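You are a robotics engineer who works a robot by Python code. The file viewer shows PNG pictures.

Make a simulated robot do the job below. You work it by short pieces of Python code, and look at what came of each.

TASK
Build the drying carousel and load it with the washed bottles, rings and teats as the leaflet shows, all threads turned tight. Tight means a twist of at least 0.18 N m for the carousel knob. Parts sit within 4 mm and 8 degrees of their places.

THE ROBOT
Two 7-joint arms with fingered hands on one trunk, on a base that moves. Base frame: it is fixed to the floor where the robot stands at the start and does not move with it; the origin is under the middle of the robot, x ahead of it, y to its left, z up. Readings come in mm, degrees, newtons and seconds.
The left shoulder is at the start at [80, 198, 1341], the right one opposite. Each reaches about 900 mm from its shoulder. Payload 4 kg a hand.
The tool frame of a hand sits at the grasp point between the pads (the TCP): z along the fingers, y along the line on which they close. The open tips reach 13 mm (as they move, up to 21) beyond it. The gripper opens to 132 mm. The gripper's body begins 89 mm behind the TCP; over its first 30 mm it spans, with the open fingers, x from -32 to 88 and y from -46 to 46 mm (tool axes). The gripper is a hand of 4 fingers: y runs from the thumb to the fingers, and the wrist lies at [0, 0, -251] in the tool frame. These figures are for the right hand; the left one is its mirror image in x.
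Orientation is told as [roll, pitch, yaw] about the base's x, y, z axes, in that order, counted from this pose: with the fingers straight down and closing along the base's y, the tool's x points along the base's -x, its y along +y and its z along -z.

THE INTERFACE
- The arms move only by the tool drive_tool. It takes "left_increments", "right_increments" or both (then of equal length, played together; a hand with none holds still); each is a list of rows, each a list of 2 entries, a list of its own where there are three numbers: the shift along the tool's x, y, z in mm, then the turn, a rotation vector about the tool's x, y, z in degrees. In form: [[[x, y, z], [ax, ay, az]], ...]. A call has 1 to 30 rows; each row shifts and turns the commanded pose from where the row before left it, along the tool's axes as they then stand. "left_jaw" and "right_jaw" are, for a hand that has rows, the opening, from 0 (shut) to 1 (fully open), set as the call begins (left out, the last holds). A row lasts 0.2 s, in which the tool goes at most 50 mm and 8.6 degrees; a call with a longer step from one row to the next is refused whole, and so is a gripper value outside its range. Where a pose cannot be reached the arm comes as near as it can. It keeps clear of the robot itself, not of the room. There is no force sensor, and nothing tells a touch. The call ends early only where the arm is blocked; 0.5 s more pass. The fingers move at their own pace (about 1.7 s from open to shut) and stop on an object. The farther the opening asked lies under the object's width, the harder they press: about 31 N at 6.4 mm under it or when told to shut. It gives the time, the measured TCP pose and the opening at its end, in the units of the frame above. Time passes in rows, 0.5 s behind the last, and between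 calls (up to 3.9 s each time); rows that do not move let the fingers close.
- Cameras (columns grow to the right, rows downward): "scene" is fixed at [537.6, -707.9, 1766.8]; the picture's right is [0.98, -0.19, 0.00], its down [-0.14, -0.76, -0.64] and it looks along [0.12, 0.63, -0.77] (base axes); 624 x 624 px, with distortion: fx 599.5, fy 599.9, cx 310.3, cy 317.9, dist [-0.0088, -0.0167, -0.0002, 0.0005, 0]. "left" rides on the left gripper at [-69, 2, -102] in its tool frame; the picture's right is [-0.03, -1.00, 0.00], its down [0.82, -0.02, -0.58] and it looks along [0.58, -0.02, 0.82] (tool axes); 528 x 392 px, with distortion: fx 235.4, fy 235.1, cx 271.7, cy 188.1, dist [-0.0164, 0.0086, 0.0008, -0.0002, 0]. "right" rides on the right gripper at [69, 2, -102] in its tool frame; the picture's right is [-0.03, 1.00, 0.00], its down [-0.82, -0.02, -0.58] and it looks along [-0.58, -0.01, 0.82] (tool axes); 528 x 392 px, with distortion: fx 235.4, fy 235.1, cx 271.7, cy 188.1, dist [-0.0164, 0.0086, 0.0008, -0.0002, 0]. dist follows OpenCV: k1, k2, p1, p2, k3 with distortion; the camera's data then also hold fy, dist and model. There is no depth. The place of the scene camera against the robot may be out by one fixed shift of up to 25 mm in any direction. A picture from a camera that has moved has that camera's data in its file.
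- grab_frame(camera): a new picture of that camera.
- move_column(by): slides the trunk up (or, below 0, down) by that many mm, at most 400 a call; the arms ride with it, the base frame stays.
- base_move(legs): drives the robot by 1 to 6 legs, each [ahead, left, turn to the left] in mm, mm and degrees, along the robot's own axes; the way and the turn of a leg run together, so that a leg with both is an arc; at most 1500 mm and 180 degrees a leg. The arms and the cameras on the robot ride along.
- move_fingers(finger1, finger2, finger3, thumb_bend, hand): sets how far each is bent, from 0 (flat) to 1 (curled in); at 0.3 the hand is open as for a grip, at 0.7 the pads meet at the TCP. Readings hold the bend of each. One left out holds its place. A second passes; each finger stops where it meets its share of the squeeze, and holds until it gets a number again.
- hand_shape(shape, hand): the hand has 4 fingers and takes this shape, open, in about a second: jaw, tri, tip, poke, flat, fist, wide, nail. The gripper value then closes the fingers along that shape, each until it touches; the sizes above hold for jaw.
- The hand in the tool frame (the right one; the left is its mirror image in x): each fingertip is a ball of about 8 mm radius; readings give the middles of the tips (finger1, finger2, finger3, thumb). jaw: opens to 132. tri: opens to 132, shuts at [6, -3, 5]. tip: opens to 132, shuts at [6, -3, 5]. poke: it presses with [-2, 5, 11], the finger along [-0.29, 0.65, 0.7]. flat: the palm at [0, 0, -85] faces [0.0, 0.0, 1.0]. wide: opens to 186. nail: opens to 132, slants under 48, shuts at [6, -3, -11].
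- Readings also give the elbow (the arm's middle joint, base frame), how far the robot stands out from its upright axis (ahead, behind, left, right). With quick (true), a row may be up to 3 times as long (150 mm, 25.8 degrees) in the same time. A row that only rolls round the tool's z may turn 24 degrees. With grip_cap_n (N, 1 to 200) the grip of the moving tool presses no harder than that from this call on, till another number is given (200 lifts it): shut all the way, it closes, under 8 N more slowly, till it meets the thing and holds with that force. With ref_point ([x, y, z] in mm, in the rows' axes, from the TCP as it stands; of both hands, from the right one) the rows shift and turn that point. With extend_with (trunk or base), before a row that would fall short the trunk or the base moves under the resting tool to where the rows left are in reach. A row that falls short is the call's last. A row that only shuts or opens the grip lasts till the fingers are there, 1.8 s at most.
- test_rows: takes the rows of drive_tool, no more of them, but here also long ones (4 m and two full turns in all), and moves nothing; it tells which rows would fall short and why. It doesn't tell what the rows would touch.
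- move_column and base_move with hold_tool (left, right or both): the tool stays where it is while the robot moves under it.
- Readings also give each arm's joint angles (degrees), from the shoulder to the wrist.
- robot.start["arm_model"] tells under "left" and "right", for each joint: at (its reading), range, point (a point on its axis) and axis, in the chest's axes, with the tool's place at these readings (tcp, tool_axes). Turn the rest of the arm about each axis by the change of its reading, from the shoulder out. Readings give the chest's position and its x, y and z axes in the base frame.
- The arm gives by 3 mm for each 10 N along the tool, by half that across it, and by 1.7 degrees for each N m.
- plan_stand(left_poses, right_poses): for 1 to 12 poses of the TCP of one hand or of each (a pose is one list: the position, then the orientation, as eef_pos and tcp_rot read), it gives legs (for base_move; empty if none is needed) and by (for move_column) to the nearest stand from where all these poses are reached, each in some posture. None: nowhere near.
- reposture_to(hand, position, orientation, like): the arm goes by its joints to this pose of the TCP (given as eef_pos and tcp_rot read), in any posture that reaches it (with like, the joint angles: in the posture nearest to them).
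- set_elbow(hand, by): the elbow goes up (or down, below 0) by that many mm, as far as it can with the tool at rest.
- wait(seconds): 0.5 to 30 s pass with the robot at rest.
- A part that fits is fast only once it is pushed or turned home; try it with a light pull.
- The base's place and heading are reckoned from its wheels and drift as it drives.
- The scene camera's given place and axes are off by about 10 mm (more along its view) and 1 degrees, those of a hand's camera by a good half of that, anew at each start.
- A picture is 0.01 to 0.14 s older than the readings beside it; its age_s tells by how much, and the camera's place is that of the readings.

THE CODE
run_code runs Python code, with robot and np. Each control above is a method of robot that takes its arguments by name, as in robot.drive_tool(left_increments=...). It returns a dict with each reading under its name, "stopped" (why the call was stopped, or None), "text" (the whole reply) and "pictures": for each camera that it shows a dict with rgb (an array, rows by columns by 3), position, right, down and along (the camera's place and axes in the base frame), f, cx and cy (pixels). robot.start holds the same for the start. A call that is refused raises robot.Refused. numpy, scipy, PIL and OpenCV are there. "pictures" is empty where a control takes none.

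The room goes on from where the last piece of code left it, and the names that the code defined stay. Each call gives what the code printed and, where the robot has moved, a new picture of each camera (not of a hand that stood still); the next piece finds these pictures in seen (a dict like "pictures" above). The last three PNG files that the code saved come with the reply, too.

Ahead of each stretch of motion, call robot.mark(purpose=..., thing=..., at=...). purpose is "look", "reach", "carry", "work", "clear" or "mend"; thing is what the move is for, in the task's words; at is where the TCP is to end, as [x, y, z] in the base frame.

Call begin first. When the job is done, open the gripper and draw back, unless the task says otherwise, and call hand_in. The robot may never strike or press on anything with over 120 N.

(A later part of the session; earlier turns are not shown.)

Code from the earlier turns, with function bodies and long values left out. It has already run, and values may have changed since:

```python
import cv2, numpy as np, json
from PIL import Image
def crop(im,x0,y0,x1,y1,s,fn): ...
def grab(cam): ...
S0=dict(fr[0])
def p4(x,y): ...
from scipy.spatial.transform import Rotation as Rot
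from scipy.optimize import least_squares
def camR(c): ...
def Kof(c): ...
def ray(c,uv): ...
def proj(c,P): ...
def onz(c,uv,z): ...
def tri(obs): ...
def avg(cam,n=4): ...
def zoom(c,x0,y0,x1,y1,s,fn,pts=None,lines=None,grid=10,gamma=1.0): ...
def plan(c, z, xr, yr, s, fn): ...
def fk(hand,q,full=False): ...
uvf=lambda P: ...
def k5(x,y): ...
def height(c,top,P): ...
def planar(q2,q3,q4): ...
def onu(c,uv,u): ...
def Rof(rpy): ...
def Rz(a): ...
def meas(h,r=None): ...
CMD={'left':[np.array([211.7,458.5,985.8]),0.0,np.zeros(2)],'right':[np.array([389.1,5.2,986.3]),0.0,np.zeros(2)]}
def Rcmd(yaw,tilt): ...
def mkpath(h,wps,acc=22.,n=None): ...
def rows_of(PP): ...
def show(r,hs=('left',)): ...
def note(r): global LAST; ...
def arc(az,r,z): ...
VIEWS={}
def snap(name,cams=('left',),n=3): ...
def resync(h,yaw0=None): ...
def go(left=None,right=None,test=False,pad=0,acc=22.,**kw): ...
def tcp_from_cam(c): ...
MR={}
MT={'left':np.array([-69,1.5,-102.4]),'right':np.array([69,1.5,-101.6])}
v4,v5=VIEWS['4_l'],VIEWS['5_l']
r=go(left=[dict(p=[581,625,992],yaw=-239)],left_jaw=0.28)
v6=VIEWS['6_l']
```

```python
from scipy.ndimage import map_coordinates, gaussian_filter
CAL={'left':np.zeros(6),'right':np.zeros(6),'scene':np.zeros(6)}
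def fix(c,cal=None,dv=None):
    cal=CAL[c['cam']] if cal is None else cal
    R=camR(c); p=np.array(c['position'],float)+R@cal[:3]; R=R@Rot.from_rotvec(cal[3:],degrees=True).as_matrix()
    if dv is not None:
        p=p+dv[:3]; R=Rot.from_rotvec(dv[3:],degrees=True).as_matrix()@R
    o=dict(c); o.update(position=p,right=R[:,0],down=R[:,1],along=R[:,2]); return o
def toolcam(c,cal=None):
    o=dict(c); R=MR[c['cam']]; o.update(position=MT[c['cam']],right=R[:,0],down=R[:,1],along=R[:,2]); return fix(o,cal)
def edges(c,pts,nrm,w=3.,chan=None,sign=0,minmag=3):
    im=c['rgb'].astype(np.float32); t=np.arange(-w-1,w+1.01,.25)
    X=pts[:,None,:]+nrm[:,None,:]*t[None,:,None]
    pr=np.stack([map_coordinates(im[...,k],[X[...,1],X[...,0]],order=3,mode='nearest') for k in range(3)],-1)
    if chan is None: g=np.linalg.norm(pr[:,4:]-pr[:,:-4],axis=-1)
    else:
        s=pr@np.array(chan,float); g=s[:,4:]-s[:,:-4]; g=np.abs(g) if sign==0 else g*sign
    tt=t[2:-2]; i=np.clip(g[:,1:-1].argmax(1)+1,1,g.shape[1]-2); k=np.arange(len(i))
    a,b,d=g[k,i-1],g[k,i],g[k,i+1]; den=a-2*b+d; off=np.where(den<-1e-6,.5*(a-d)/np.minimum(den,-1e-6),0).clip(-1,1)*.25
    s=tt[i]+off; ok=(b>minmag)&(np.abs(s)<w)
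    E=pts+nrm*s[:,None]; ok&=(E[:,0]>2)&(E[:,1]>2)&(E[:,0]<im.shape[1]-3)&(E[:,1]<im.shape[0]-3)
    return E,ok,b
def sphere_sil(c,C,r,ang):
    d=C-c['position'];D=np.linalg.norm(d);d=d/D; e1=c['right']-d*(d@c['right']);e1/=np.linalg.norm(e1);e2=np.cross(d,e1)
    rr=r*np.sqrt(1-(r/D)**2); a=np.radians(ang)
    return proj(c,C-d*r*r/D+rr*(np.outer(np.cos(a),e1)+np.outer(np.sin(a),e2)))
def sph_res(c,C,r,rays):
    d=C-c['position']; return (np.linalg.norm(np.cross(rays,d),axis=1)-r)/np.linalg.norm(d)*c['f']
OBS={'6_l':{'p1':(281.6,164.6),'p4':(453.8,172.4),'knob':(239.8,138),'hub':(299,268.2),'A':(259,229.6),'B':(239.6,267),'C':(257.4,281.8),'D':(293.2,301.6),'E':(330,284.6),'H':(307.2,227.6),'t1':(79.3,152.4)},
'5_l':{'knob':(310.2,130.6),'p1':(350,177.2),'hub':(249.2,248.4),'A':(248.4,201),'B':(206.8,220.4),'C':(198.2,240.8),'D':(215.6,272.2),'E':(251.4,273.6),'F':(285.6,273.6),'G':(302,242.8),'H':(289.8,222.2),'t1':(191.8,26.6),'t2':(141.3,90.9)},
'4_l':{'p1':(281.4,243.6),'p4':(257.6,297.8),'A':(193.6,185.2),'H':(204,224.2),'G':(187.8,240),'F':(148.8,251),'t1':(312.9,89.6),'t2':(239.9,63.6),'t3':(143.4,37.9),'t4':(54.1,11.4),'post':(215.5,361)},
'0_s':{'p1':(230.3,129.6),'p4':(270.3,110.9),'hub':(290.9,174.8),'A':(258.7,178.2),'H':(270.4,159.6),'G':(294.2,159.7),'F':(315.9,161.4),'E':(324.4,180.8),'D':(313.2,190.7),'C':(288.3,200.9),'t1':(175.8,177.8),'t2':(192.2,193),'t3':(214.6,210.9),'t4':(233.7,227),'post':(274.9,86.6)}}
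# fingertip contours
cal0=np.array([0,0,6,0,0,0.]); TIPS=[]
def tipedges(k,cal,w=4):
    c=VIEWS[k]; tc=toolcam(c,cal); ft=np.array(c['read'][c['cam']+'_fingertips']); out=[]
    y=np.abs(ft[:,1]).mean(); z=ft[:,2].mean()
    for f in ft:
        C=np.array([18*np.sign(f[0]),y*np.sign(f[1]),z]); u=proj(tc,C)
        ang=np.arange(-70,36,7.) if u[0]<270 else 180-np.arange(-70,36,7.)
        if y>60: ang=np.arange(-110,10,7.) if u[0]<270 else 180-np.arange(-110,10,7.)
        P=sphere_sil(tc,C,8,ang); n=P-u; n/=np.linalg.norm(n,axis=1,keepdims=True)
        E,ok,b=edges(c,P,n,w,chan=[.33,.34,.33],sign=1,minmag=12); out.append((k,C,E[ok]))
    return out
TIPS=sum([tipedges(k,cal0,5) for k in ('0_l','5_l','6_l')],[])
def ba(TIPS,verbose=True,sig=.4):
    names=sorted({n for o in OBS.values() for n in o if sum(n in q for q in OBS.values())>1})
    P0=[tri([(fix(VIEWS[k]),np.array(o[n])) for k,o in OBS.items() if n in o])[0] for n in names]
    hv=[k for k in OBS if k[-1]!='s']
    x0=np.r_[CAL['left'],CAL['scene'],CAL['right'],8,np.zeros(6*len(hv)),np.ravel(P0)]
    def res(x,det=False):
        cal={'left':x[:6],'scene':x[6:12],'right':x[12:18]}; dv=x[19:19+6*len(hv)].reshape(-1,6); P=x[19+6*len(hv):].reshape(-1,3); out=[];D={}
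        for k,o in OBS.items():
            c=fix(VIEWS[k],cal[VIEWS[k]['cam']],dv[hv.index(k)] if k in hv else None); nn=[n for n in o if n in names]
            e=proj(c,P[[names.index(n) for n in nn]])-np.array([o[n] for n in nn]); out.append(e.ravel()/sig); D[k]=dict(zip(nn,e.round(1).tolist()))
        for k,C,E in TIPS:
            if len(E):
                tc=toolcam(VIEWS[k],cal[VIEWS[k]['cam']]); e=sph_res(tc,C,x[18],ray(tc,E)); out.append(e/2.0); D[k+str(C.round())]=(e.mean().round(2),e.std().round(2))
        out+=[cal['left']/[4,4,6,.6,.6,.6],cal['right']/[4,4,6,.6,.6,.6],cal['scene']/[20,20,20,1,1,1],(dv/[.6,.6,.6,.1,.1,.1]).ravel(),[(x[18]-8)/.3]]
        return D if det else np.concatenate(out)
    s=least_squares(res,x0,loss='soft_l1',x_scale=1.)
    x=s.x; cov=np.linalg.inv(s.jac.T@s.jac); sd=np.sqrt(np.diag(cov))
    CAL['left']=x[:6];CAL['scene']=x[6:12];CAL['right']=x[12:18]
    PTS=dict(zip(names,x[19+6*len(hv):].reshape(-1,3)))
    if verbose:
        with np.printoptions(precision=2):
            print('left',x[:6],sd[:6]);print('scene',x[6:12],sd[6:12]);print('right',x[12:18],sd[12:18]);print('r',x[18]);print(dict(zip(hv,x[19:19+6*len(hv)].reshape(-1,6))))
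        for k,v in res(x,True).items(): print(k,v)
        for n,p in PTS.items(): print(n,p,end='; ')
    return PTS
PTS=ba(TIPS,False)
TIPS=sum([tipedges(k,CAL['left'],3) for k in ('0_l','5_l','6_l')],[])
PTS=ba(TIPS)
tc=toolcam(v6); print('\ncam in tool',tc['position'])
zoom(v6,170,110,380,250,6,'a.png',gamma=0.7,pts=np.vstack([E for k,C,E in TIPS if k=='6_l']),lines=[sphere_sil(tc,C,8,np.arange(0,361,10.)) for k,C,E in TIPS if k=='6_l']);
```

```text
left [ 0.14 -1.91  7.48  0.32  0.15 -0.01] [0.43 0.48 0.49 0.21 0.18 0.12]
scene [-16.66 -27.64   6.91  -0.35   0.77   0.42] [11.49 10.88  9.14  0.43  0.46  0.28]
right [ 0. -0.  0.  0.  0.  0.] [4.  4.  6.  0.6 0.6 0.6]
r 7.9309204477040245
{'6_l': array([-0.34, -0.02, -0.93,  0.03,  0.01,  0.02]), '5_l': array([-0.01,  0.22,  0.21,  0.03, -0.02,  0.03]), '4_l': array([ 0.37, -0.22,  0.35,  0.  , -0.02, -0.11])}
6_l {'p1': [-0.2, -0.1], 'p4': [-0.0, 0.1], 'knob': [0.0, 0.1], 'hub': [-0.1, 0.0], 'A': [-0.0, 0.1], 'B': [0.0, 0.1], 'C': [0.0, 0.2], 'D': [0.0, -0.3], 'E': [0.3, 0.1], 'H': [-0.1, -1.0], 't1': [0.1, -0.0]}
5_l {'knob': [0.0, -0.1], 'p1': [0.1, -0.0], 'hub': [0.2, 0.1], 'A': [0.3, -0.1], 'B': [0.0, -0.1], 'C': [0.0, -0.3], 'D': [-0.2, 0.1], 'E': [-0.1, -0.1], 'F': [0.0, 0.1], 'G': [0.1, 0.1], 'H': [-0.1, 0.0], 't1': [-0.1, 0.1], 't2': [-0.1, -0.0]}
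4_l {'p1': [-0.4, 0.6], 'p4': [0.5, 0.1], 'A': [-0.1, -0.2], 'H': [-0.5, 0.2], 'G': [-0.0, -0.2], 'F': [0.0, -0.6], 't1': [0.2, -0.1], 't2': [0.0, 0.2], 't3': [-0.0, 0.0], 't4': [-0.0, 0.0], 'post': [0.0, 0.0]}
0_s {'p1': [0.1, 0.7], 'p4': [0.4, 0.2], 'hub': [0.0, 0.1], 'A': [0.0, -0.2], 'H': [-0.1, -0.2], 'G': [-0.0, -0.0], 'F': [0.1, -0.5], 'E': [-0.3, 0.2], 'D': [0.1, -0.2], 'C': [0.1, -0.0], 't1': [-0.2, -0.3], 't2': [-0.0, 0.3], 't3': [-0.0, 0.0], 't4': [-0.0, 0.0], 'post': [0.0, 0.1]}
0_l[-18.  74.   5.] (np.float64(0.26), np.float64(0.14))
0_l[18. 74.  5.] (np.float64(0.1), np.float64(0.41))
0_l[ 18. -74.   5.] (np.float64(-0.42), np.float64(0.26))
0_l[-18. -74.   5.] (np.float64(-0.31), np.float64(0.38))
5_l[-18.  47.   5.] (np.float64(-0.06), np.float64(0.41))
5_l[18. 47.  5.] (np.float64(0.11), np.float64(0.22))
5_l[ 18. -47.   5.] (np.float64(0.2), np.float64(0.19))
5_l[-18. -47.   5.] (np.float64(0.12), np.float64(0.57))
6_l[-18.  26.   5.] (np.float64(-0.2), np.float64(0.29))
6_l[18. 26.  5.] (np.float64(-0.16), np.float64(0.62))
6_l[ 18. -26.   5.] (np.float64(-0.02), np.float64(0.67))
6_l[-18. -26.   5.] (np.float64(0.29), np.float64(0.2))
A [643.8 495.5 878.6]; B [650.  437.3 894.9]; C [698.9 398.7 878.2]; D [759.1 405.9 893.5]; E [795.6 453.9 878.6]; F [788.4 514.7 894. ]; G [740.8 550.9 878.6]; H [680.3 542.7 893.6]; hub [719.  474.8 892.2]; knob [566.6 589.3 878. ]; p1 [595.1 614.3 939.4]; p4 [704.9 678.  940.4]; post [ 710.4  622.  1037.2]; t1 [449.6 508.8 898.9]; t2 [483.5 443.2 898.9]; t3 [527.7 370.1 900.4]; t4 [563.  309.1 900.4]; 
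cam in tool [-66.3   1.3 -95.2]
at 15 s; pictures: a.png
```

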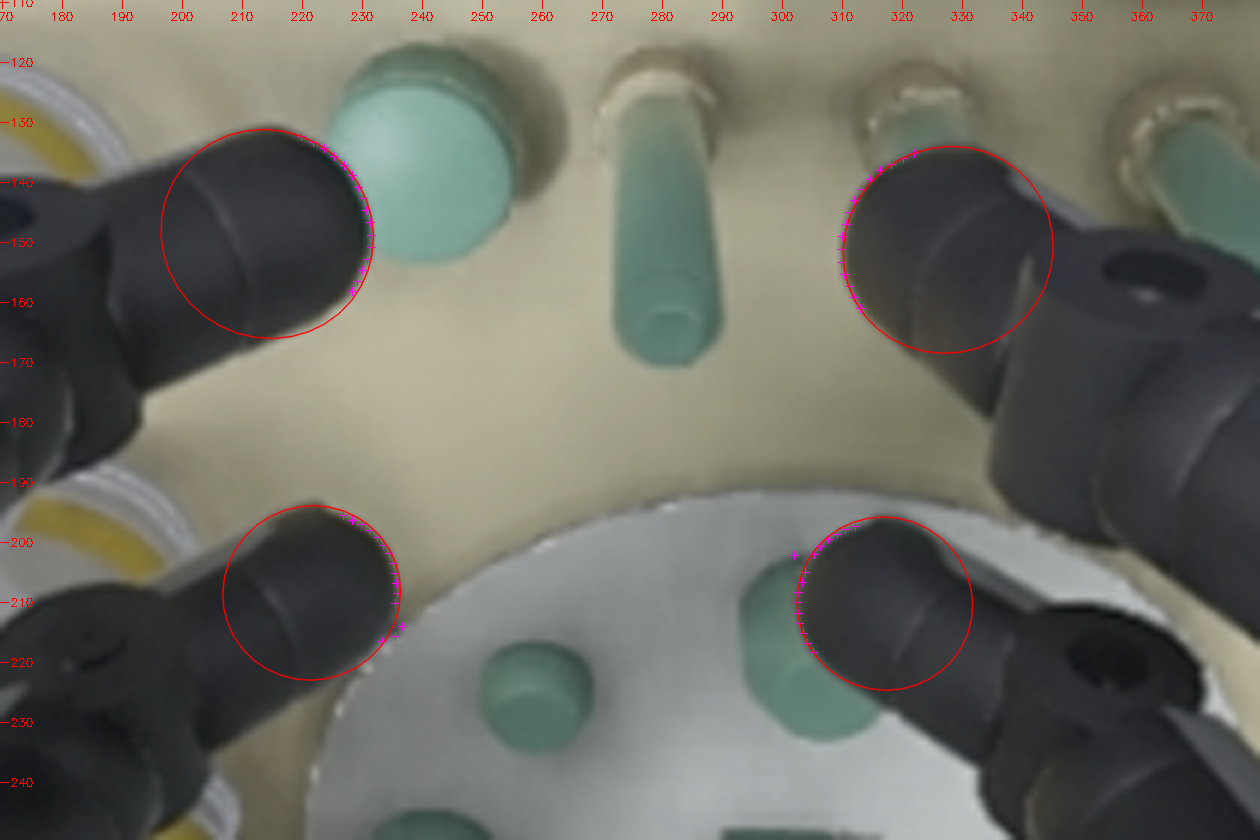

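```python
def onplane(c,uv,n,d):
    r=ray(c,np.array(uv,float));o=c['position'];n=np.array(n,float);return o+r*(d-o@n)/(r@n)
for nm,uv in [('dist L',(166.5,146)),('dist R',(361.7,154.5)),('mid L',(91,195)),('dist L outer',(146,150)),('dist R outer',(383.5,160)),('mid L outer',(52,208))]:
    print(nm,[onplane(tc,uv,[1,0,0],x) for x in (-27,-29)])
for nm,uv in [('far dist L',(185,218)),('far dist R',(354.5,219.5))]:
    print(nm,[onplane(tc,uv,[1,0,0],x) for x in (9,7)])
tc5=toolcam(v5)
for nm,uv in [('5 dist L',(121,150)),('5 dist R',(403.5,157.5)),('5 mid L',(46,207))]:
    print(nm,[onplane(tc5,uv,[1,0,0],x) for x in (-27,-29)])
def circ(C,r,n=48,ax=None):
    a=np.linspace(0,2*np.pi,n+1); P=np.c_[np.cos(a),np.sin(a),0*a]*r
    if ax is not None: P=P@ax.T
    return np.array(C,float)+P
def sq(C,w,yaw,ax=None):
    P=np.array([[1,1,0],[-1,1,0],[-1,-1,0],[1,-1,0],[1,1,0]])*w/2@Rz(yaw).T
    if ax is not None: P=P@ax.T
    return np.array(C,float)+P
f4,f5,f6=fix(v4),fix(v5),fix(v6); fs=fix(S0)
def zat(c,uv,xy):
    d=ray(c,np.array(uv,float)); o=c['position']; t=((np.array(xy)[:2]-o[:2])@d[:2])/(d[:2]@d[:2]); return o+t*d
pp=PTS['post']
for nm,uv in [('stud top',(215.5,361.5)),('sq top',(217.3,349)),('shoulder',(220.8,326)),('holder top',(233.5,254))]: print(nm,zat(f4,uv,pp))
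lines=[]
for z,r_ in [(939.5,3.5),(934,6),(868,6),(868,9),(856,9)]:
    for k in ('p1','p4'): lines.append(circ([*PTS[k][:2],z],r_))
for z,r_ in [(878,14),(858,14)]: lines.append(circ([*PTS['knob'][:2],z],r_))
lines.append(circ([*PTS['hub'][:2],862],105,96)); lines.append(sq(PTS['hub'],24,30));lines.append(sq([*PTS['hub'][:2],862],24,30))
zoom(v6,200,95,470,315,5,'a.png',gamma=0.7,lines=[proj(f6,l) for l in lines])
lines+=[circ([*pp[:2],1037],4),sq([*pp[:2],1023],12,30),circ([*pp[:2],995],10),sq([*pp[:2],872],30,30),sq([*pp[:2],856],30,30)]
zoom(v4,130,170,320,375,6,'b.png',gamma=0.8,lines=[proj(f4,l) for l in lines]);
```

```text
dist L [array([-27. ,  40.3, -12.1]), array([-29. ,  38.3, -16.4])]
dist R [array([-27. , -33.9, -15.6]), array([-29. , -32.1, -19.6])]
mid L [array([-27. ,  49.3, -43.9]), array([-29. ,  46.8, -46.5])]
dist L outer [array([-27. ,  46.5, -15.9]), array([-29. ,  44.2, -20. ])]
dist R outer [array([-27. , -40.6, -19.6]), array([-29. , -38.5, -23.5])]
mid L outer [array([-27. ,  55.4, -49.6]), array([-29. ,  52.7, -51.9])]
far dist L [array([  9. ,  39.5, -13.2]), array([  7. ,  38.5, -15.3])]
far dist R [array([  9. , -40.5, -12.1]), array([  7. , -39.3, -14.3])]
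5 dist L [array([-27. ,  55.5, -16.3]), array([-29. ,  52.7, -20.3])]
5 dist R [array([-27. , -49.2, -17.2]), array([-29. , -46.6, -21.2])]
5 mid L [array([-27. ,  57.2, -49.3]), array([-29. ,  54.4, -51.6])]
stud top [ 709.8  622.9 1037.1]
sq top [ 709.9  622.7 1024.4]
shoulder [710.1 622.4 998.3]
holder top [709.4 623.4 882.9]
at 15 s; pictures: a.png, b.png
```

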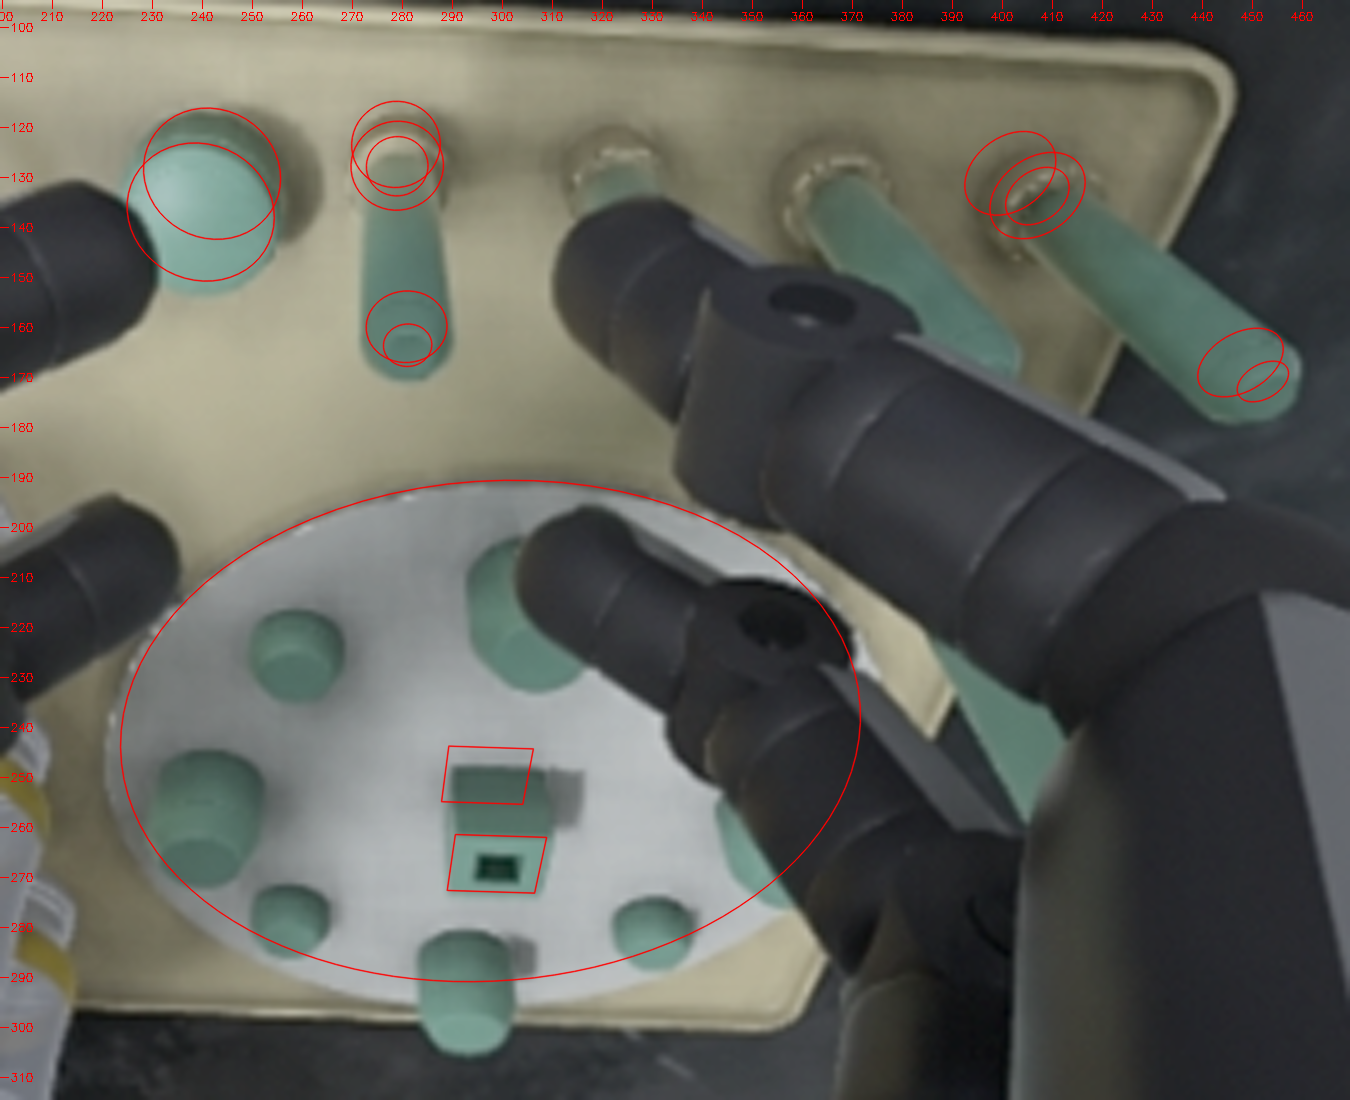

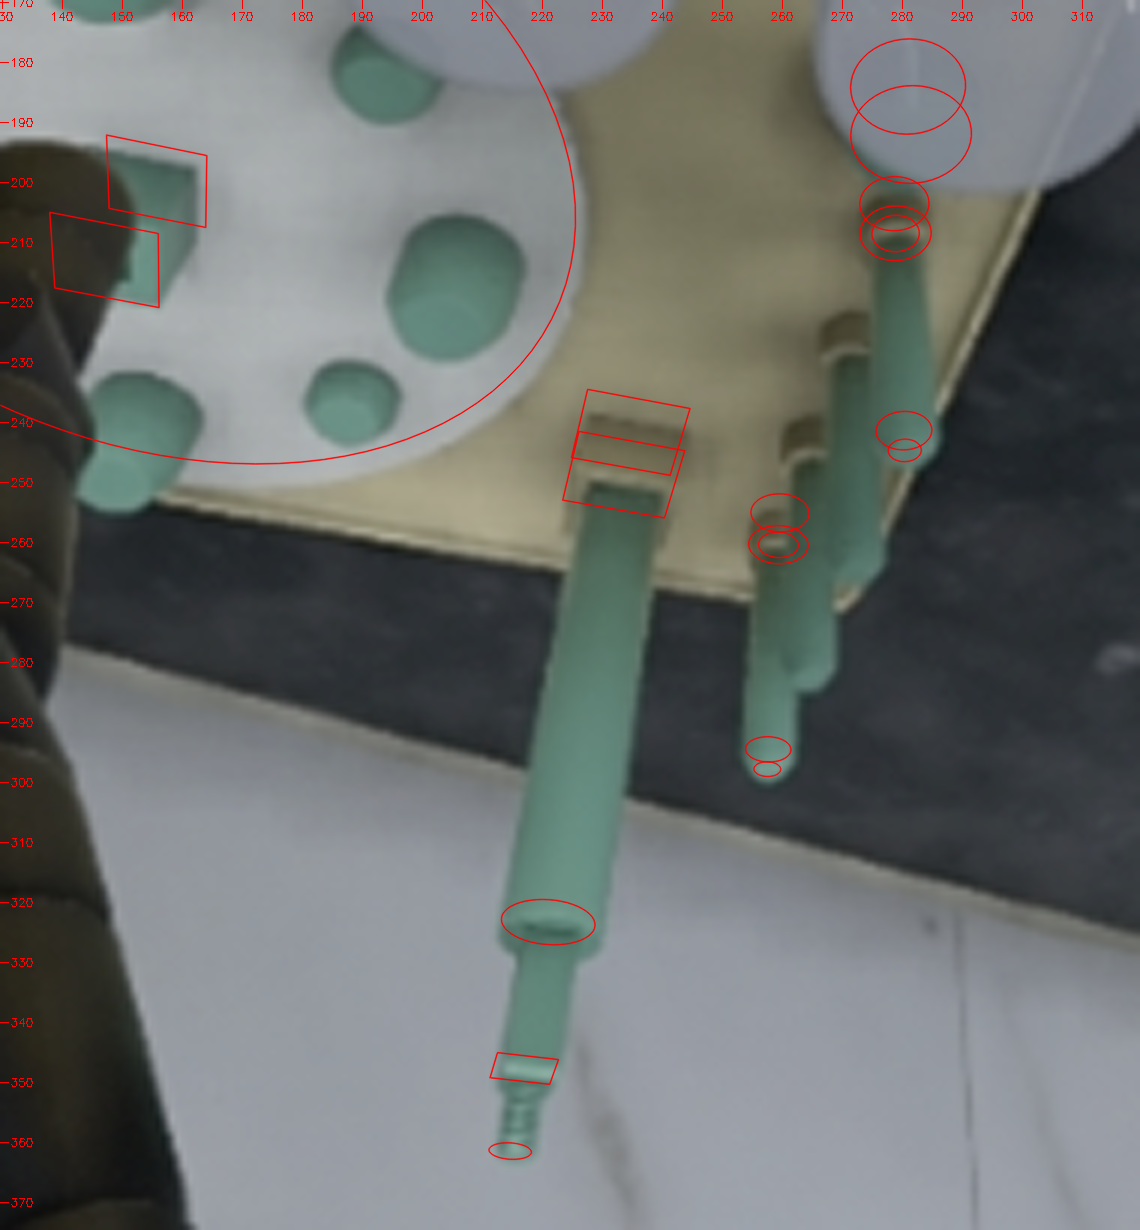

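```python
def axof(tx,ty):  # axis leaning by tx toward +x, ty toward +y (deg)
    return Rot.from_rotvec([-ty,tx,0],degrees=True).as_matrix()
def _basis(c,C,ax):
    a=ax[:,2] if ax is not None else np.array([0,0,1.]); d=c['position']-C; e1=d-a*(d@a); D=np.linalg.norm(e1); e1=e1/D; return a,e1,np.cross(a,e1),D
def ARC(c,C,r,a0=0,a1=360,n=24,ax=None,dz=0,**o):
    C=np.array(C,float); a,e1,e2,D=_basis(c,C,ax); C=C+a*dz
    t=np.radians(np.linspace(a0,a1,n,endpoint=(a1-a0)<360)); rad=np.outer(np.cos(t),e1)+np.outer(np.sin(t),e2); P=C+r*rad
    return dict(P=P,T=np.cross(a,rad),O=rad,**o)
def SIDE(c,C,r,z0,z1,s,n=12,ax=None,**o):
    C=np.array(C,float); a,e1,e2,D=_basis(c,C,ax); t=np.arccos(min(r/D,1))*s; rad=np.cos(t)*e1+np.sin(t)*e2
    P=C+r*rad+np.outer(np.linspace(z0,z1,n),a); return dict(P=P,T=np.tile(a,(n,1)),O=np.tile(rad,(n,1)),**o)
def SEG(A,B,O,n=8,m=.12,**o):
    A=np.array(A,float);B=np.array(B,float); P=A+np.outer(np.linspace(m,1-m,n),B-A); T=(B-A)/np.linalg.norm(B-A)
    return dict(P=P,T=np.tile(T,(n,1)),O=np.tile(np.array(O,float),(n,1)),**o)
GREEN=[-1,1,0]; LUM=[.3,.5,.2]
def fit(model,x0,cams,prior=None,ws=(3,2,1.5),fn=None,box=None,s=7,verbose=True,gamma=.7,sigpx=.35):
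    x=np.array(x0,float); x00=x.copy(); prior=np.full(len(x),50.) if prior is None else np.array(prior,float)
    for w in ws:
        M=[]
        for i,c in enumerate(cams):
            cv=model(x,c,i); m=[]
            for q in cv:
                p=proj(c,q['P']); t=proj(c,q['P']+q['T']*.1)-p; n=np.c_[t[:,1],-t[:,0]]; n/=np.linalg.norm(n,axis=1,keepdims=True)+1e-12
                o=proj(c,q['P']+q['O']*.1)-p; n*=np.where((n*o).sum(1)<0,-1,1)[:,None]
                E,ok,b=edges(c,p,n,min(w,q.get('w',99)),q.get('chan'),q.get('sign',0),q.get('mag',4))
                if 'minout' in q or 'minin' in q:
                    L=c['rgb'].astype(np.float32).mean(2)
                    for key,sg in (('minout',2.5),('minin',-2.5)):
                        if key in q: X=E+n*sg; ok&=map_coordinates(L,[X[:,1],X[:,0]],order=1,mode='nearest')>q[key]
                if 'mask' in c:
                    ii=np.clip(np.round(p).astype(int),0,[c['mask'].shape[1]-1,c['mask'].shape[0]-1]); ok&=~c['mask'][ii[:,1],ii[:,0]]
                m.append((E,n,ok))
            M.append(m)
        def res(x,split=False):
            out=[]
            for i,c in enumerate(cams):
                cv=model(x,c,i)
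                out.append(np.concatenate([(((proj(c,q['P'])-E)*n).sum(1))[ok] for q,(E,n,ok) in zip(cv,M[i])]+[np.zeros(0)]))
            if split: return out
            return np.r_[np.concatenate(out)/sigpx,(x-x00)/prior]
        def loss(z):
            k=len(x); rho=np.vstack([np.log1p(z),1/(1+z),-1/(1+z)**2]); rho[:,-k:]=np.vstack([z[-k:],np.ones(k),np.zeros(k)]); return rho
        sol=least_squares(res,x,loss=loss,diff_step=None,x_scale=1.); x=sol.x
    if verbose:
        J=sol.jac; sd=np.sqrt(np.diag(np.linalg.pinv(J.T@J)))
        with np.printoptions(precision=2): print('fit',x,'sd',sd,[(len(e),round(float(np.median(np.abs(e))),2)) if len(e) else 0 for e in res(x,True)])
    if fn:
        ims=[]
        for i,c in enumerate(cams):
            cv=model(x,c,i)
            if not cv: continue
            L=[proj(c,q['P']) for q in cv]; A=np.vstack(L); lo=A.min(0)-10; hi=A.max(0)+10
            lo=np.maximum(lo,0); hi=np.minimum(hi,c['rgb'].shape[1::-1]); sc=int(max(2,min(14,640/(hi-lo).max())))
            ims.append(zoom(c,*lo,*hi,sc,None,lines=L,pts=None,gamma=gamma))
        tile(ims,fn)
    return x
def tile(ims,fn,per=3):
    rows=[]
    for j in range(0,len(ims),per):
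        g=ims[j:j+per]; H=max(i.shape[0] for i in g); rows.append(np.hstack([np.pad(i,((0,H-i.shape[0]),(0,6),(0,0))) for i in g]))
    Wd=max(r.shape[1] for r in rows); Image.fromarray(np.vstack([np.pad(r,((0,6),(0,Wd-r.shape[1]),(0,0))) for r in rows])).save(fn)
def pegkit(x,c,i):
    C=x[:3]; ax=axof(x[3],x[4]); g=dict(chan=GREEN,sign=-1,mag=6)
    return [SIDE(c,C,x[5],-60,-6,1,16,ax,**g),SIDE(c,C,x[5],-60,-6,-1,16,ax,**g)]+([ARC(c,C,x[5],105,255,8,ax,-x[6],**g)] if i==0 else [])
x=fit(pegkit,[595.1,614.3,939.5,0,0,7,4],[f6,f5,f4,fs],prior=[2,2,.01,2,2,1,3],fn='a.png')
print(tcp_from_cam(v6)[0],CMD['left'])
```

```text
fit [594.98 613.94 939.5   -0.17  -0.54   6.68   1.66] sd [0.21 0.24 0.01 0.37 0.43 0.07 0.51] [(33, 0.23), (23, 0.21), (24, 0.32), (32, 0.22)]
[579.9 624.5 994.1] [array([581., 625., 992.]), np.float64(-239.0), array([0., 0.])]
at 15 s; pictures: a.png
```

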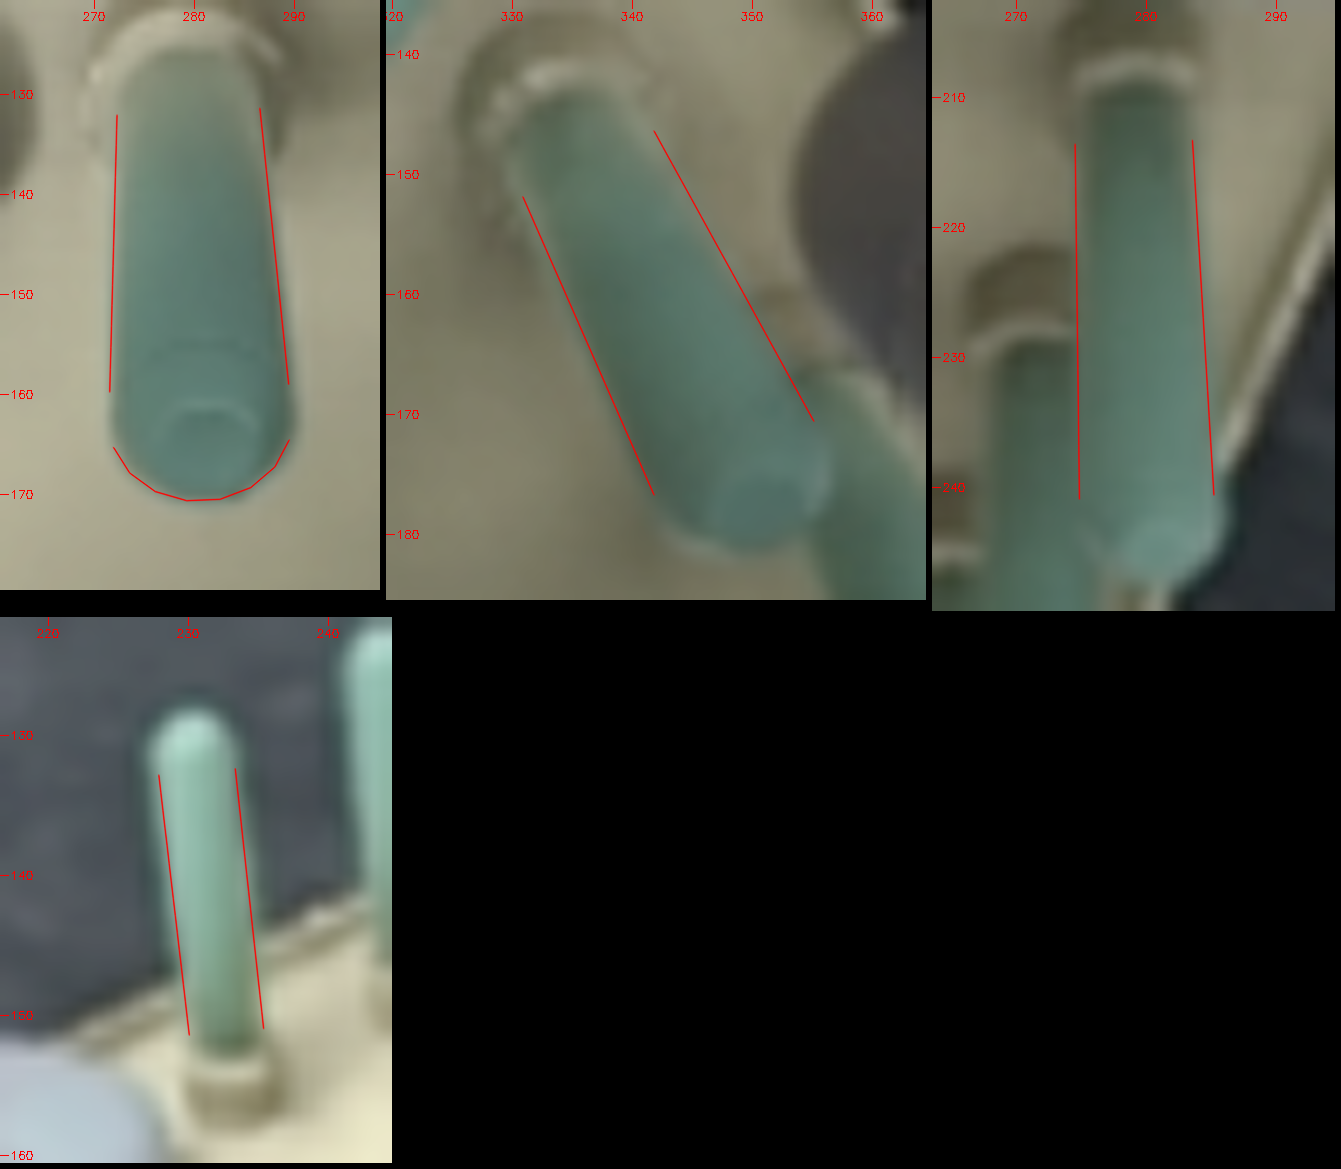

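```python
def xdir(yaw): return np.array([-np.cos(np.radians(yaw)),-np.sin(np.radians(yaw)),0])
OFF=np.array([-1,-.8,1.3])
def state(name,cams=('left','scene'),n=3):
    cs=snap(name,cams,n); p,R=tcp_from_cam(cs[0]); e=Rot.from_matrix(R@Rcmd(*CMD['left'][1:]).T).as_rotvec(degrees=True)
    print('rest tcp',p,'err',p-CMD['left'][0],e); return [fix(c) for c in cs]
yaw=-208; T=np.array([595,614.1,930.5])-18*xdir(yaw)
robot.mark(purpose='reach',thing='first peg',at=T.round().tolist())
r=go(left=[dict(p=T-OFF+[0,0,32],yaw=yaw,r=10),dict(p=T-OFF,v=14)],left_jaw=0.24)
fl,fs_=state('7')
def inhand_lines(P,r=7):
    return [circ(P,r),circ(P-[0,0,14],r),circ(P-[0,0,65],r)]
zoom(fl,200,110,340,250,7,'a.png',lines=[proj(fl,l) for l in inhand_lines(np.array([595,614.1,937.]))],gamma=.7);
```

```text
8 rows; left t 17.0 pos [579.1 622.1 928.6] rot [0.0, 0.2, 152.0] err [-1.  -1.3 -0.6] [-0.1 -0.2  0. ] w 32.0 q [71.0, 7.7, 52.8, 35.5, 140.3, 118.3, -48.9] elb [477.2, 330.7, 1185.2]
  chest [338.5, -40.6, 1402.5] stopped None
rest tcp [578.3 623.  928.7] err [-1.8 -0.4 -0.5] [-0.2 -0.2  0. ]
at 17 s; pictures: scene, left, a.png
```

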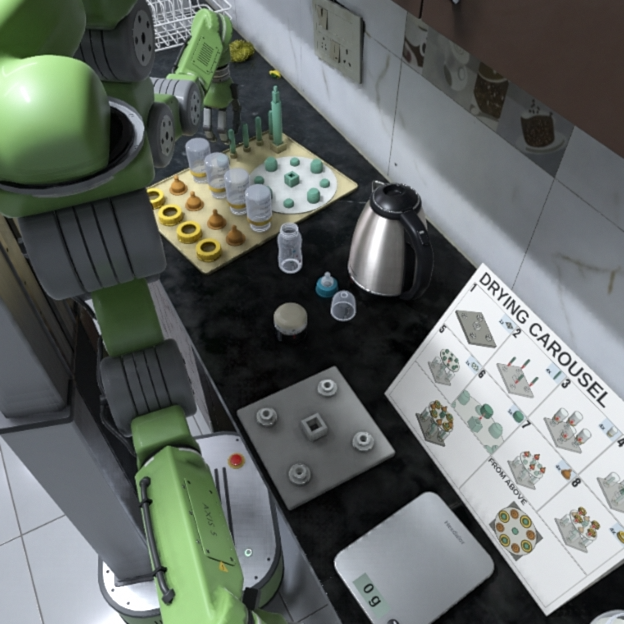

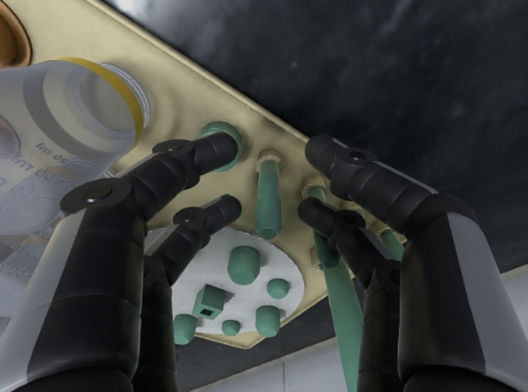

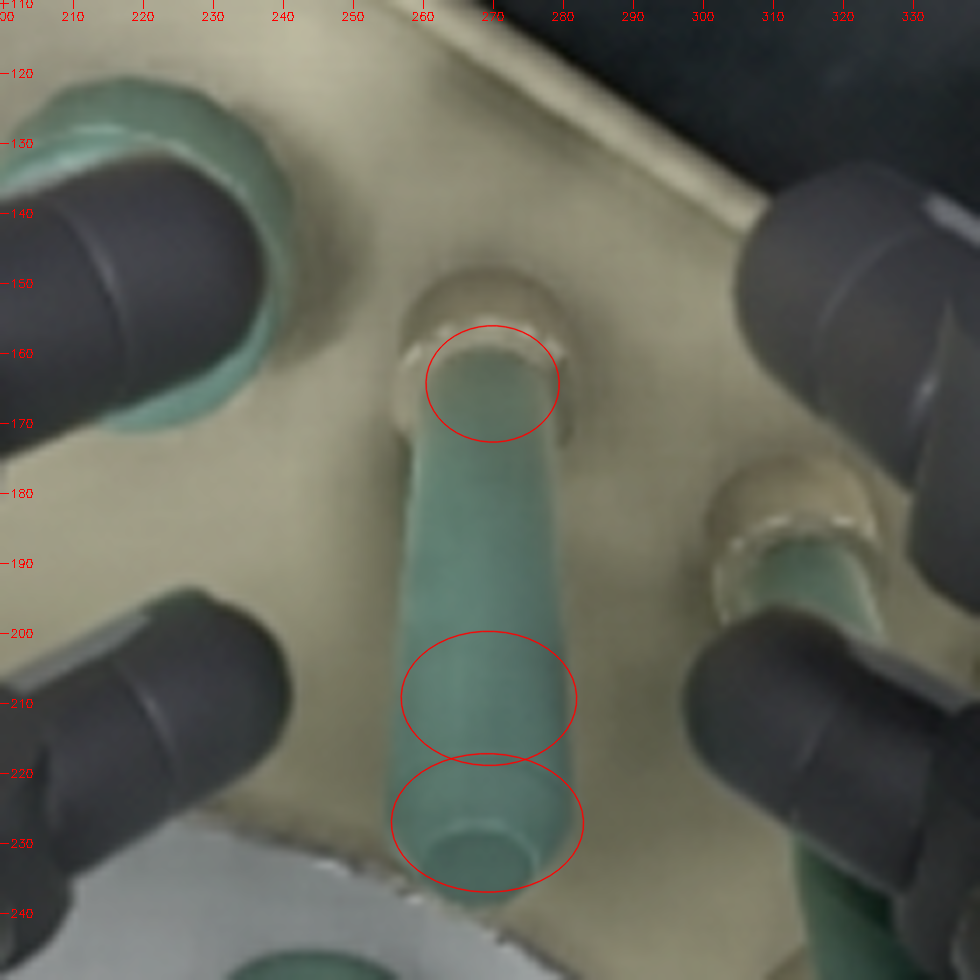

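```python
for n in ('hub','H','G','F','E','D','p1'): print(n,proj(fl,PTS[n]))
zoom(fl,165,215,310,355,8,'a.png',gamma=.7,pts=[proj(fl,PTS[n]) for n in ('hub','H','G','F','E','D','p1')]);
```

```text
hub [206.8 312.2]
H [242.2 278.1]
G [278.  293.2]
F [268.  332.7]
E [230.  331.9]
D [180.1 340.3]
p1 [269.6 230.8]
at 17 s; pictures: a.png
```

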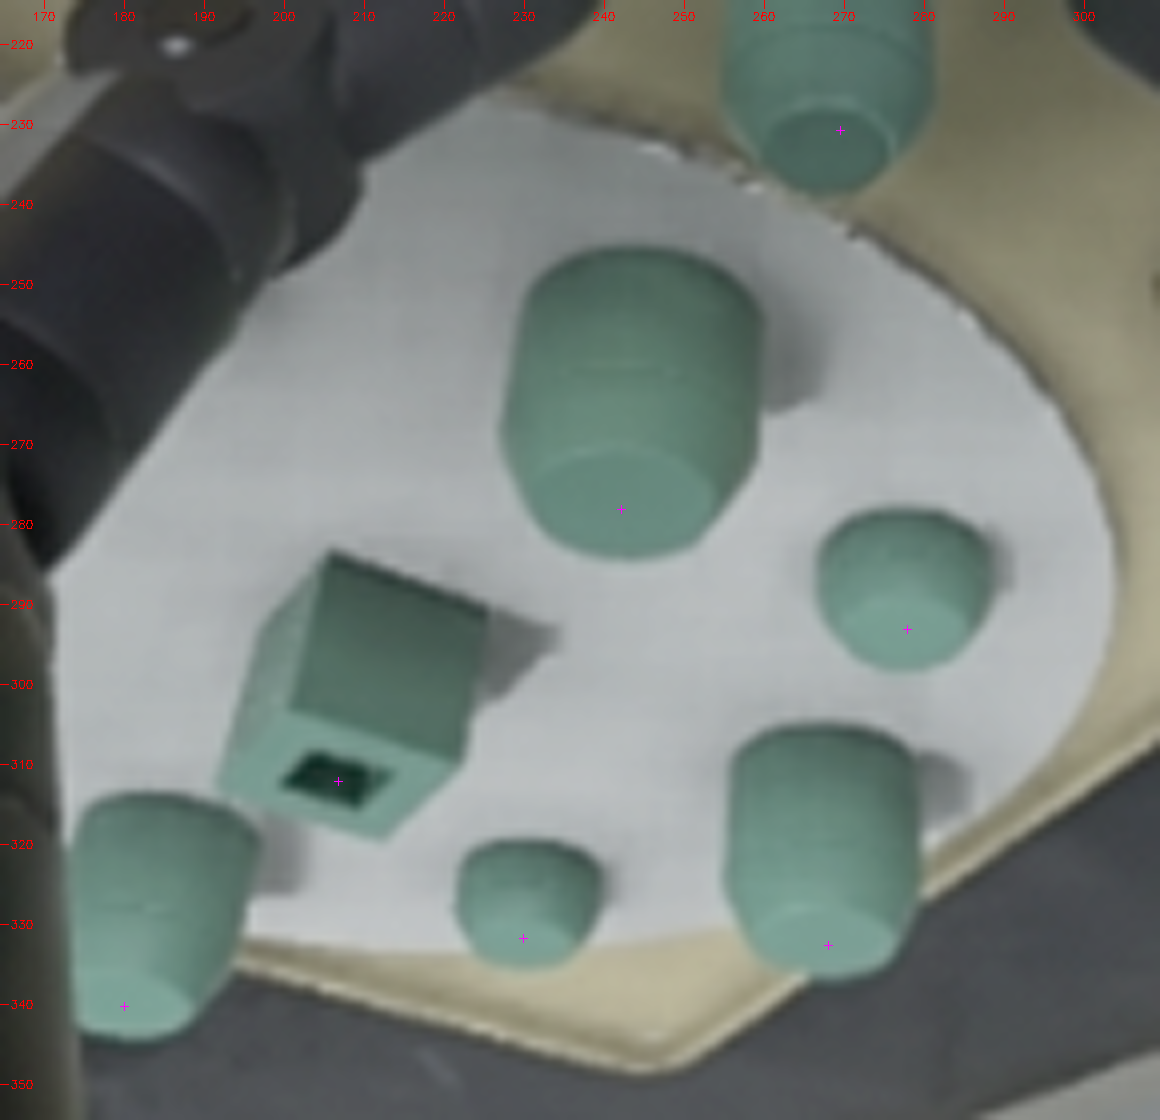

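```python
OBS['7_l']={'p1':(267.7,233.5),'hub':(206.7,311.8),'H':(242.3,277.3),'G':(277.6,293.2),'F':(268,332.2),'E':(230,331.7),'D':(180,340)}
OBS['6_l'].pop('H')
TIPS=sum([tipedges(k,CAL['left'],3) for k in ('0_l','5_l','6_l','7_l')],[])
PTS=ba(TIPS)
c=VIEWS['7_l']; tc=toolcam(c); p,R=tcp_from_cam(c)
print('\npeg top in tool',R.T@(PTS['p1']-p), onplane(tc,OBS['7_l']['p1'],[0,0,1],(R.T@(PTS['p1']-p))[2]))
```

```text
left [ 0.3  -1.88  7.29  0.31  0.09 -0.03] [0.39 0.45 0.47 0.2  0.17 0.12]
scene [-14.65 -28.59   3.72  -0.43   0.69   0.49] [10.87 10.43  8.55  0.42  0.43  0.27]
right [ 0.  0.  0.  0. -0. -0.] [4.  4.  6.  0.6 0.6 0.6]
r 7.800559360675901
{'6_l': array([-0.17, -0.47, -0.65,  0.06,  0.01,  0.04]), '5_l': array([ 0.17,  0.11,  0.3 ,  0.03, -0.  ,  0.03]), '4_l': array([ 0.41, -0.24,  0.24, -0.  , -0.  , -0.13]), '7_l': array([-0.4 ,  0.75, -0.06, -0.05, -0.06, -0.02])}
6_l {'p1': [-0.5, 0.2], 'p4': [-0.1, 0.0], 'knob': [-0.0, -0.0], 'hub': [-0.0, -0.3], 'A': [-0.0, -0.0], 'B': [0.0, 0.0], 'C': [0.1, 0.2], 'D': [0.1, -0.4], 'E': [0.5, 0.0], 't1': [0.1, -0.2]}
5_l {'knob': [-0.0, 0.0], 'p1': [0.2, 0.4], 'hub': [0.1, 0.0], 'A': [0.2, -0.0], 'B': [0.0, -0.0], 'C': [-0.0, -0.3], 'D': [-0.3, 0.0], 'E': [-0.1, -0.0], 'F': [0.1, 0.0], 'G': [0.1, 0.1], 'H': [0.1, -0.4], 't1': [-0.2, 0.2], 't2': [-0.1, -0.1]}
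4_l {'p1': [-0.3, 1.1], 'p4': [0.4, 0.2], 'A': [-0.2, -0.2], 'H': [-0.3, -0.0], 'G': [-0.0, -0.3], 'F': [0.0, -0.7], 't1': [0.2, -0.1], 't2': [-0.0, 0.2], 't3': [-0.0, 0.0], 't4': [-0.0, 0.0], 'post': [0.0, 0.0]}
0_s {'p1': [-0.1, 0.5], 'p4': [0.4, 0.2], 'hub': [0.1, 0.2], 'A': [-0.0, -0.3], 'H': [-0.1, -0.0], 'G': [-0.0, -0.1], 'F': [0.2, -0.4], 'E': [-0.3, 0.2], 'D': [0.1, -0.2], 'C': [0.1, -0.1], 't1': [-0.1, -0.3], 't2': [0.0, 0.2], 't3': [-0.0, 0.0], 't4': [-0.1, 0.0], 'post': [0.0, 0.1]}
7_l {'p1': [0.1, -0.5], 'hub': [-0.1, 0.2], 'H': [0.0, 0.1], 'G': [0.0, 0.0], 'F': [-0.1, 0.1], 'E': [-0.1, -0.0], 'D': [0.0, 0.1]}
0_l[-18.  74.   5.] (np.float64(0.36), np.float64(0.13))
0_l[18. 74.  5.] (np.float64(0.13), np.float64(0.41))
0_l[ 18. -74.   5.] (np.float64(-0.3), np.float64(0.24))
0_l[-18. -74.   5.] (np.float64(-0.26), np.float64(0.27))
5_l[-18.  47.   5.] (np.float64(0.12), np.float64(0.39))
5_l[18. 47.  5.] (np.float64(0.23), np.float64(0.17))
5_l[ 18. -47.   5.] (np.float64(0.32), np.float64(0.17))
5_l[-18. -47.   5.] (np.float64(0.21), np.float64(0.56))
6_l[-18.  26.   5.] (np.float64(0.07), np.float64(0.26))
6_l[18. 26.  5.] (np.float64(0.03), np.float64(0.67))
6_l[ 18. -26.   5.] (np.float64(0.14), np.float64(0.71))
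6_l[-18. -26.   5.] (np.float64(0.44), np.float64(0.2))
7_l[-18.  23.   5.] (np.float64(-0.46), np.float64(0.21))
7_l[18. 23.  5.] (np.float64(-0.43), np.float64(0.21))
7_l[ 18. -23.   5.] (np.float64(-0.34), np.float64(0.39))
7_l[-18. -23.   5.] (np.float64(-0.56), np.float64(0.16))
A [643.9 495.1 878.9]; B [650.  437.1 895.4]; C [699.2 398.2 878.3]; D [759.5 405.3 893.5]; E [796.3 453.4 878.6]; F [789.2 514.4 893.5]; G [741.1 550.7 878.4]; H [680.6 542.8 892.8]; hub [719.4 474.3 892. ]; knob [566.6 589.  878.5]; p1 [595.  614.  940.5]; p4 [705.3 677.6 940.4]; post [ 711.   622.2 1037. ]; t1 [449.6 508.6 899.4]; t2 [483.5 443.  899.3]; t3 [527.7 369.9 900.5]; t4 [563.  308.8 900.5]; 
peg top in tool [ 19.    0.2 -11.8] [ 19.8   0.7 -11.8]
at 17 s; pictures: none, as the robot has not moved
```

```python
r=go(left=[dict(d=1.3*xdir(yaw))])
r=note(robot.move_fingers(finger2=0.72,finger3=0.72,hand='left')); show(r); print(r['left_bend'],r['left_fingertips'],r['left_shape'])
fl,fs_=state('8')
zoom(fl,200,110,340,250,7,'a.png',gamma=.7);
```

```text
1 rows; left t 17.4 pos [579.5 621.8 928.9] rot [0.0, 0.2, 152.0] err [-1.8 -0.9 -0.3] [-0.1 -0.2  0. ] w 32.0 q [70.9, 7.6, 52.9, 35.5, 140.3, 118.3, -48.9] elb [477.2, 330.7, 1185.2]
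  chest [338.5, -40.5, 1402.5] stopped None
left t 18.4 pos [580.4 622.5 929.8] rot [0.0, 0.2, 152.0] err [-0.9 -0.2  0.6] [-0.1 -0.2  0. ] w 32.0 q [70.9, 7.6, 53.0, 35.5, 140.2, 118.4, -48.9] elb [477.2, 330.7, 1185.2]
  chest [338.4, -40.9, 1402.5] stopped None
[0.61, 0.67, 0.67, 0.6] [[-18.6, 23.0, 5.2], [18.5, 12.2, 5.9], [17.9, -13.5, 5.9], [-18.7, -24.0, 5.1]] fingers
rest tcp [579.8 621.4 929.1] err [-1.5 -1.4 -0.1] [ 0.  -0.3 -0. ]
at 18 s; pictures: scene, a.png
```

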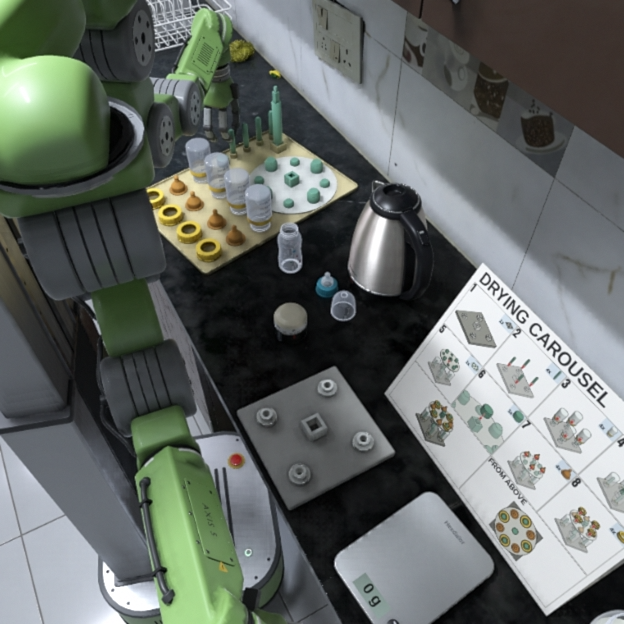

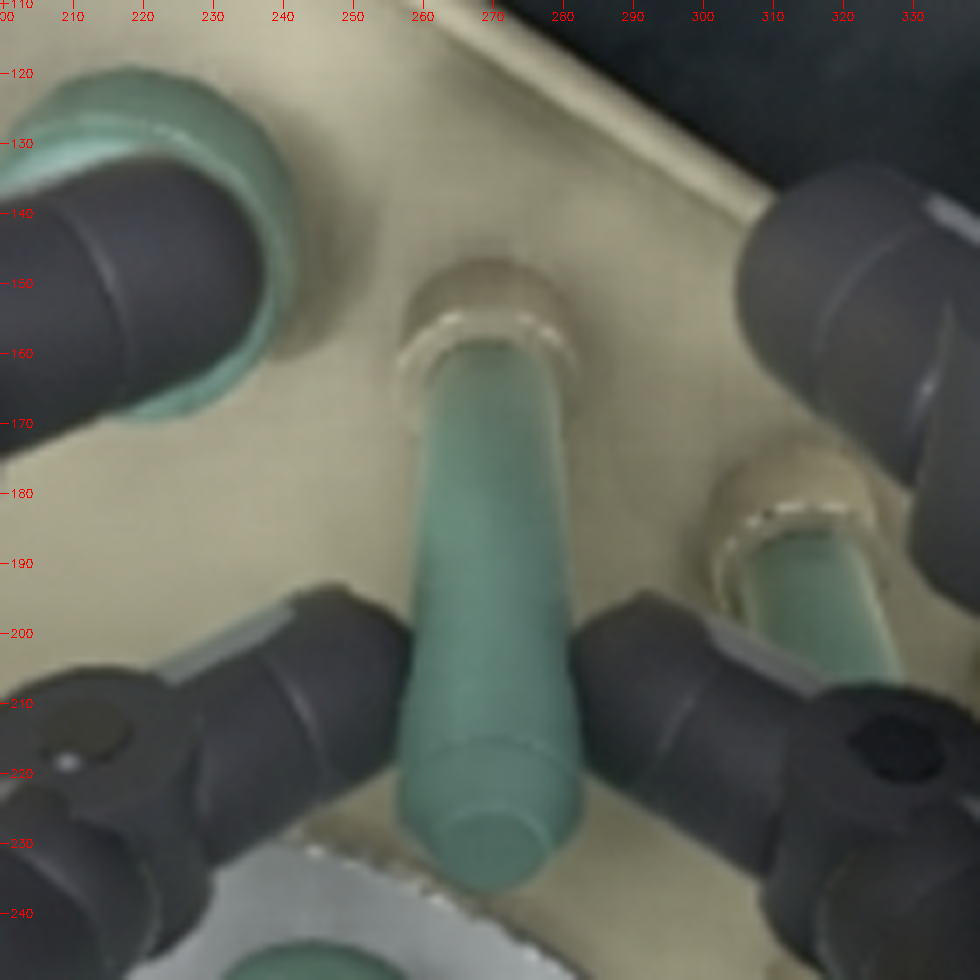

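```python
fs=fix(S0)
SOCK={k:onz(fs,p,888) for k,p in {'sFL':(326.7,384.6),'sNL':(265.5,413),'sNR':(298.6,470.5),'sFR':(362.3,437.7)}.items()}
print(SOCK)
robot.mark(purpose='carry',thing='first peg',at=(SOCK['sFR']-18*xdir(yaw)+[0,0,55]).round().tolist())
r=go(left=[dict(d=[0,0,22],v=9,r=5),dict(d=[0,0,88],r=45),dict(p=[690,200,1042],r=150),dict(p=[675,-130,1015])])
print(r['left_bend'],r['left_fingertips'])
fl,fs_,fr_=state('9',('left','scene','right'))
zoom(fl,100,60,420,330,4,'a.png',gamma=.8);
```

```text
{'sFL': array([ 675.4, -118.7,  888. ]), 'sNL': array([ 560.5, -154.2,  888. ]), 'sNR': array([ 596.2, -268.5,  888. ]), 'sFR': array([ 710.7, -232.2,  888. ])}
left hand would fall short: row 10, 11, 12, 13, 14, 15, 16, 17, 18, 19, 20, 21, 22 (row 10: the arm would meet the robot's body; short by 29.0 mm and 0.0 degrees; another posture of the arm reaches the last pose; with extend_with the robot looks for a place from which the rows are in reach)
left fingertips at the last pose, as now bent (base frame): [[647.0, -142.0, 1010.0], [684.0, -149.0, 1009.0], [696.0, -127.0, 1009.0], [670.0, -100.0, 1010.0]]
Traceback (most recent call last):
  File "code28", line 5, in <module>
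    r=go(left=[dict(d=[0,0,22],v=9,r=5),dict(d=[0,0,88],r=45),dict(p=[690,200,1042],r=150),dict(p=[675,-130,1015])])
  File "code16", line 9, in go
    if 'every row is in reach' not in r['text']: print(r['text']); raise RuntimeError('not in reach; nothing moved')
                                                                   ^^^^^^^^^^^^^^^^^^^^^^^^^^^^^^^^^^^^^^^^^^^^^^^^^
RuntimeError: not in reach; nothing moved
at 18 s; pictures: scene
```

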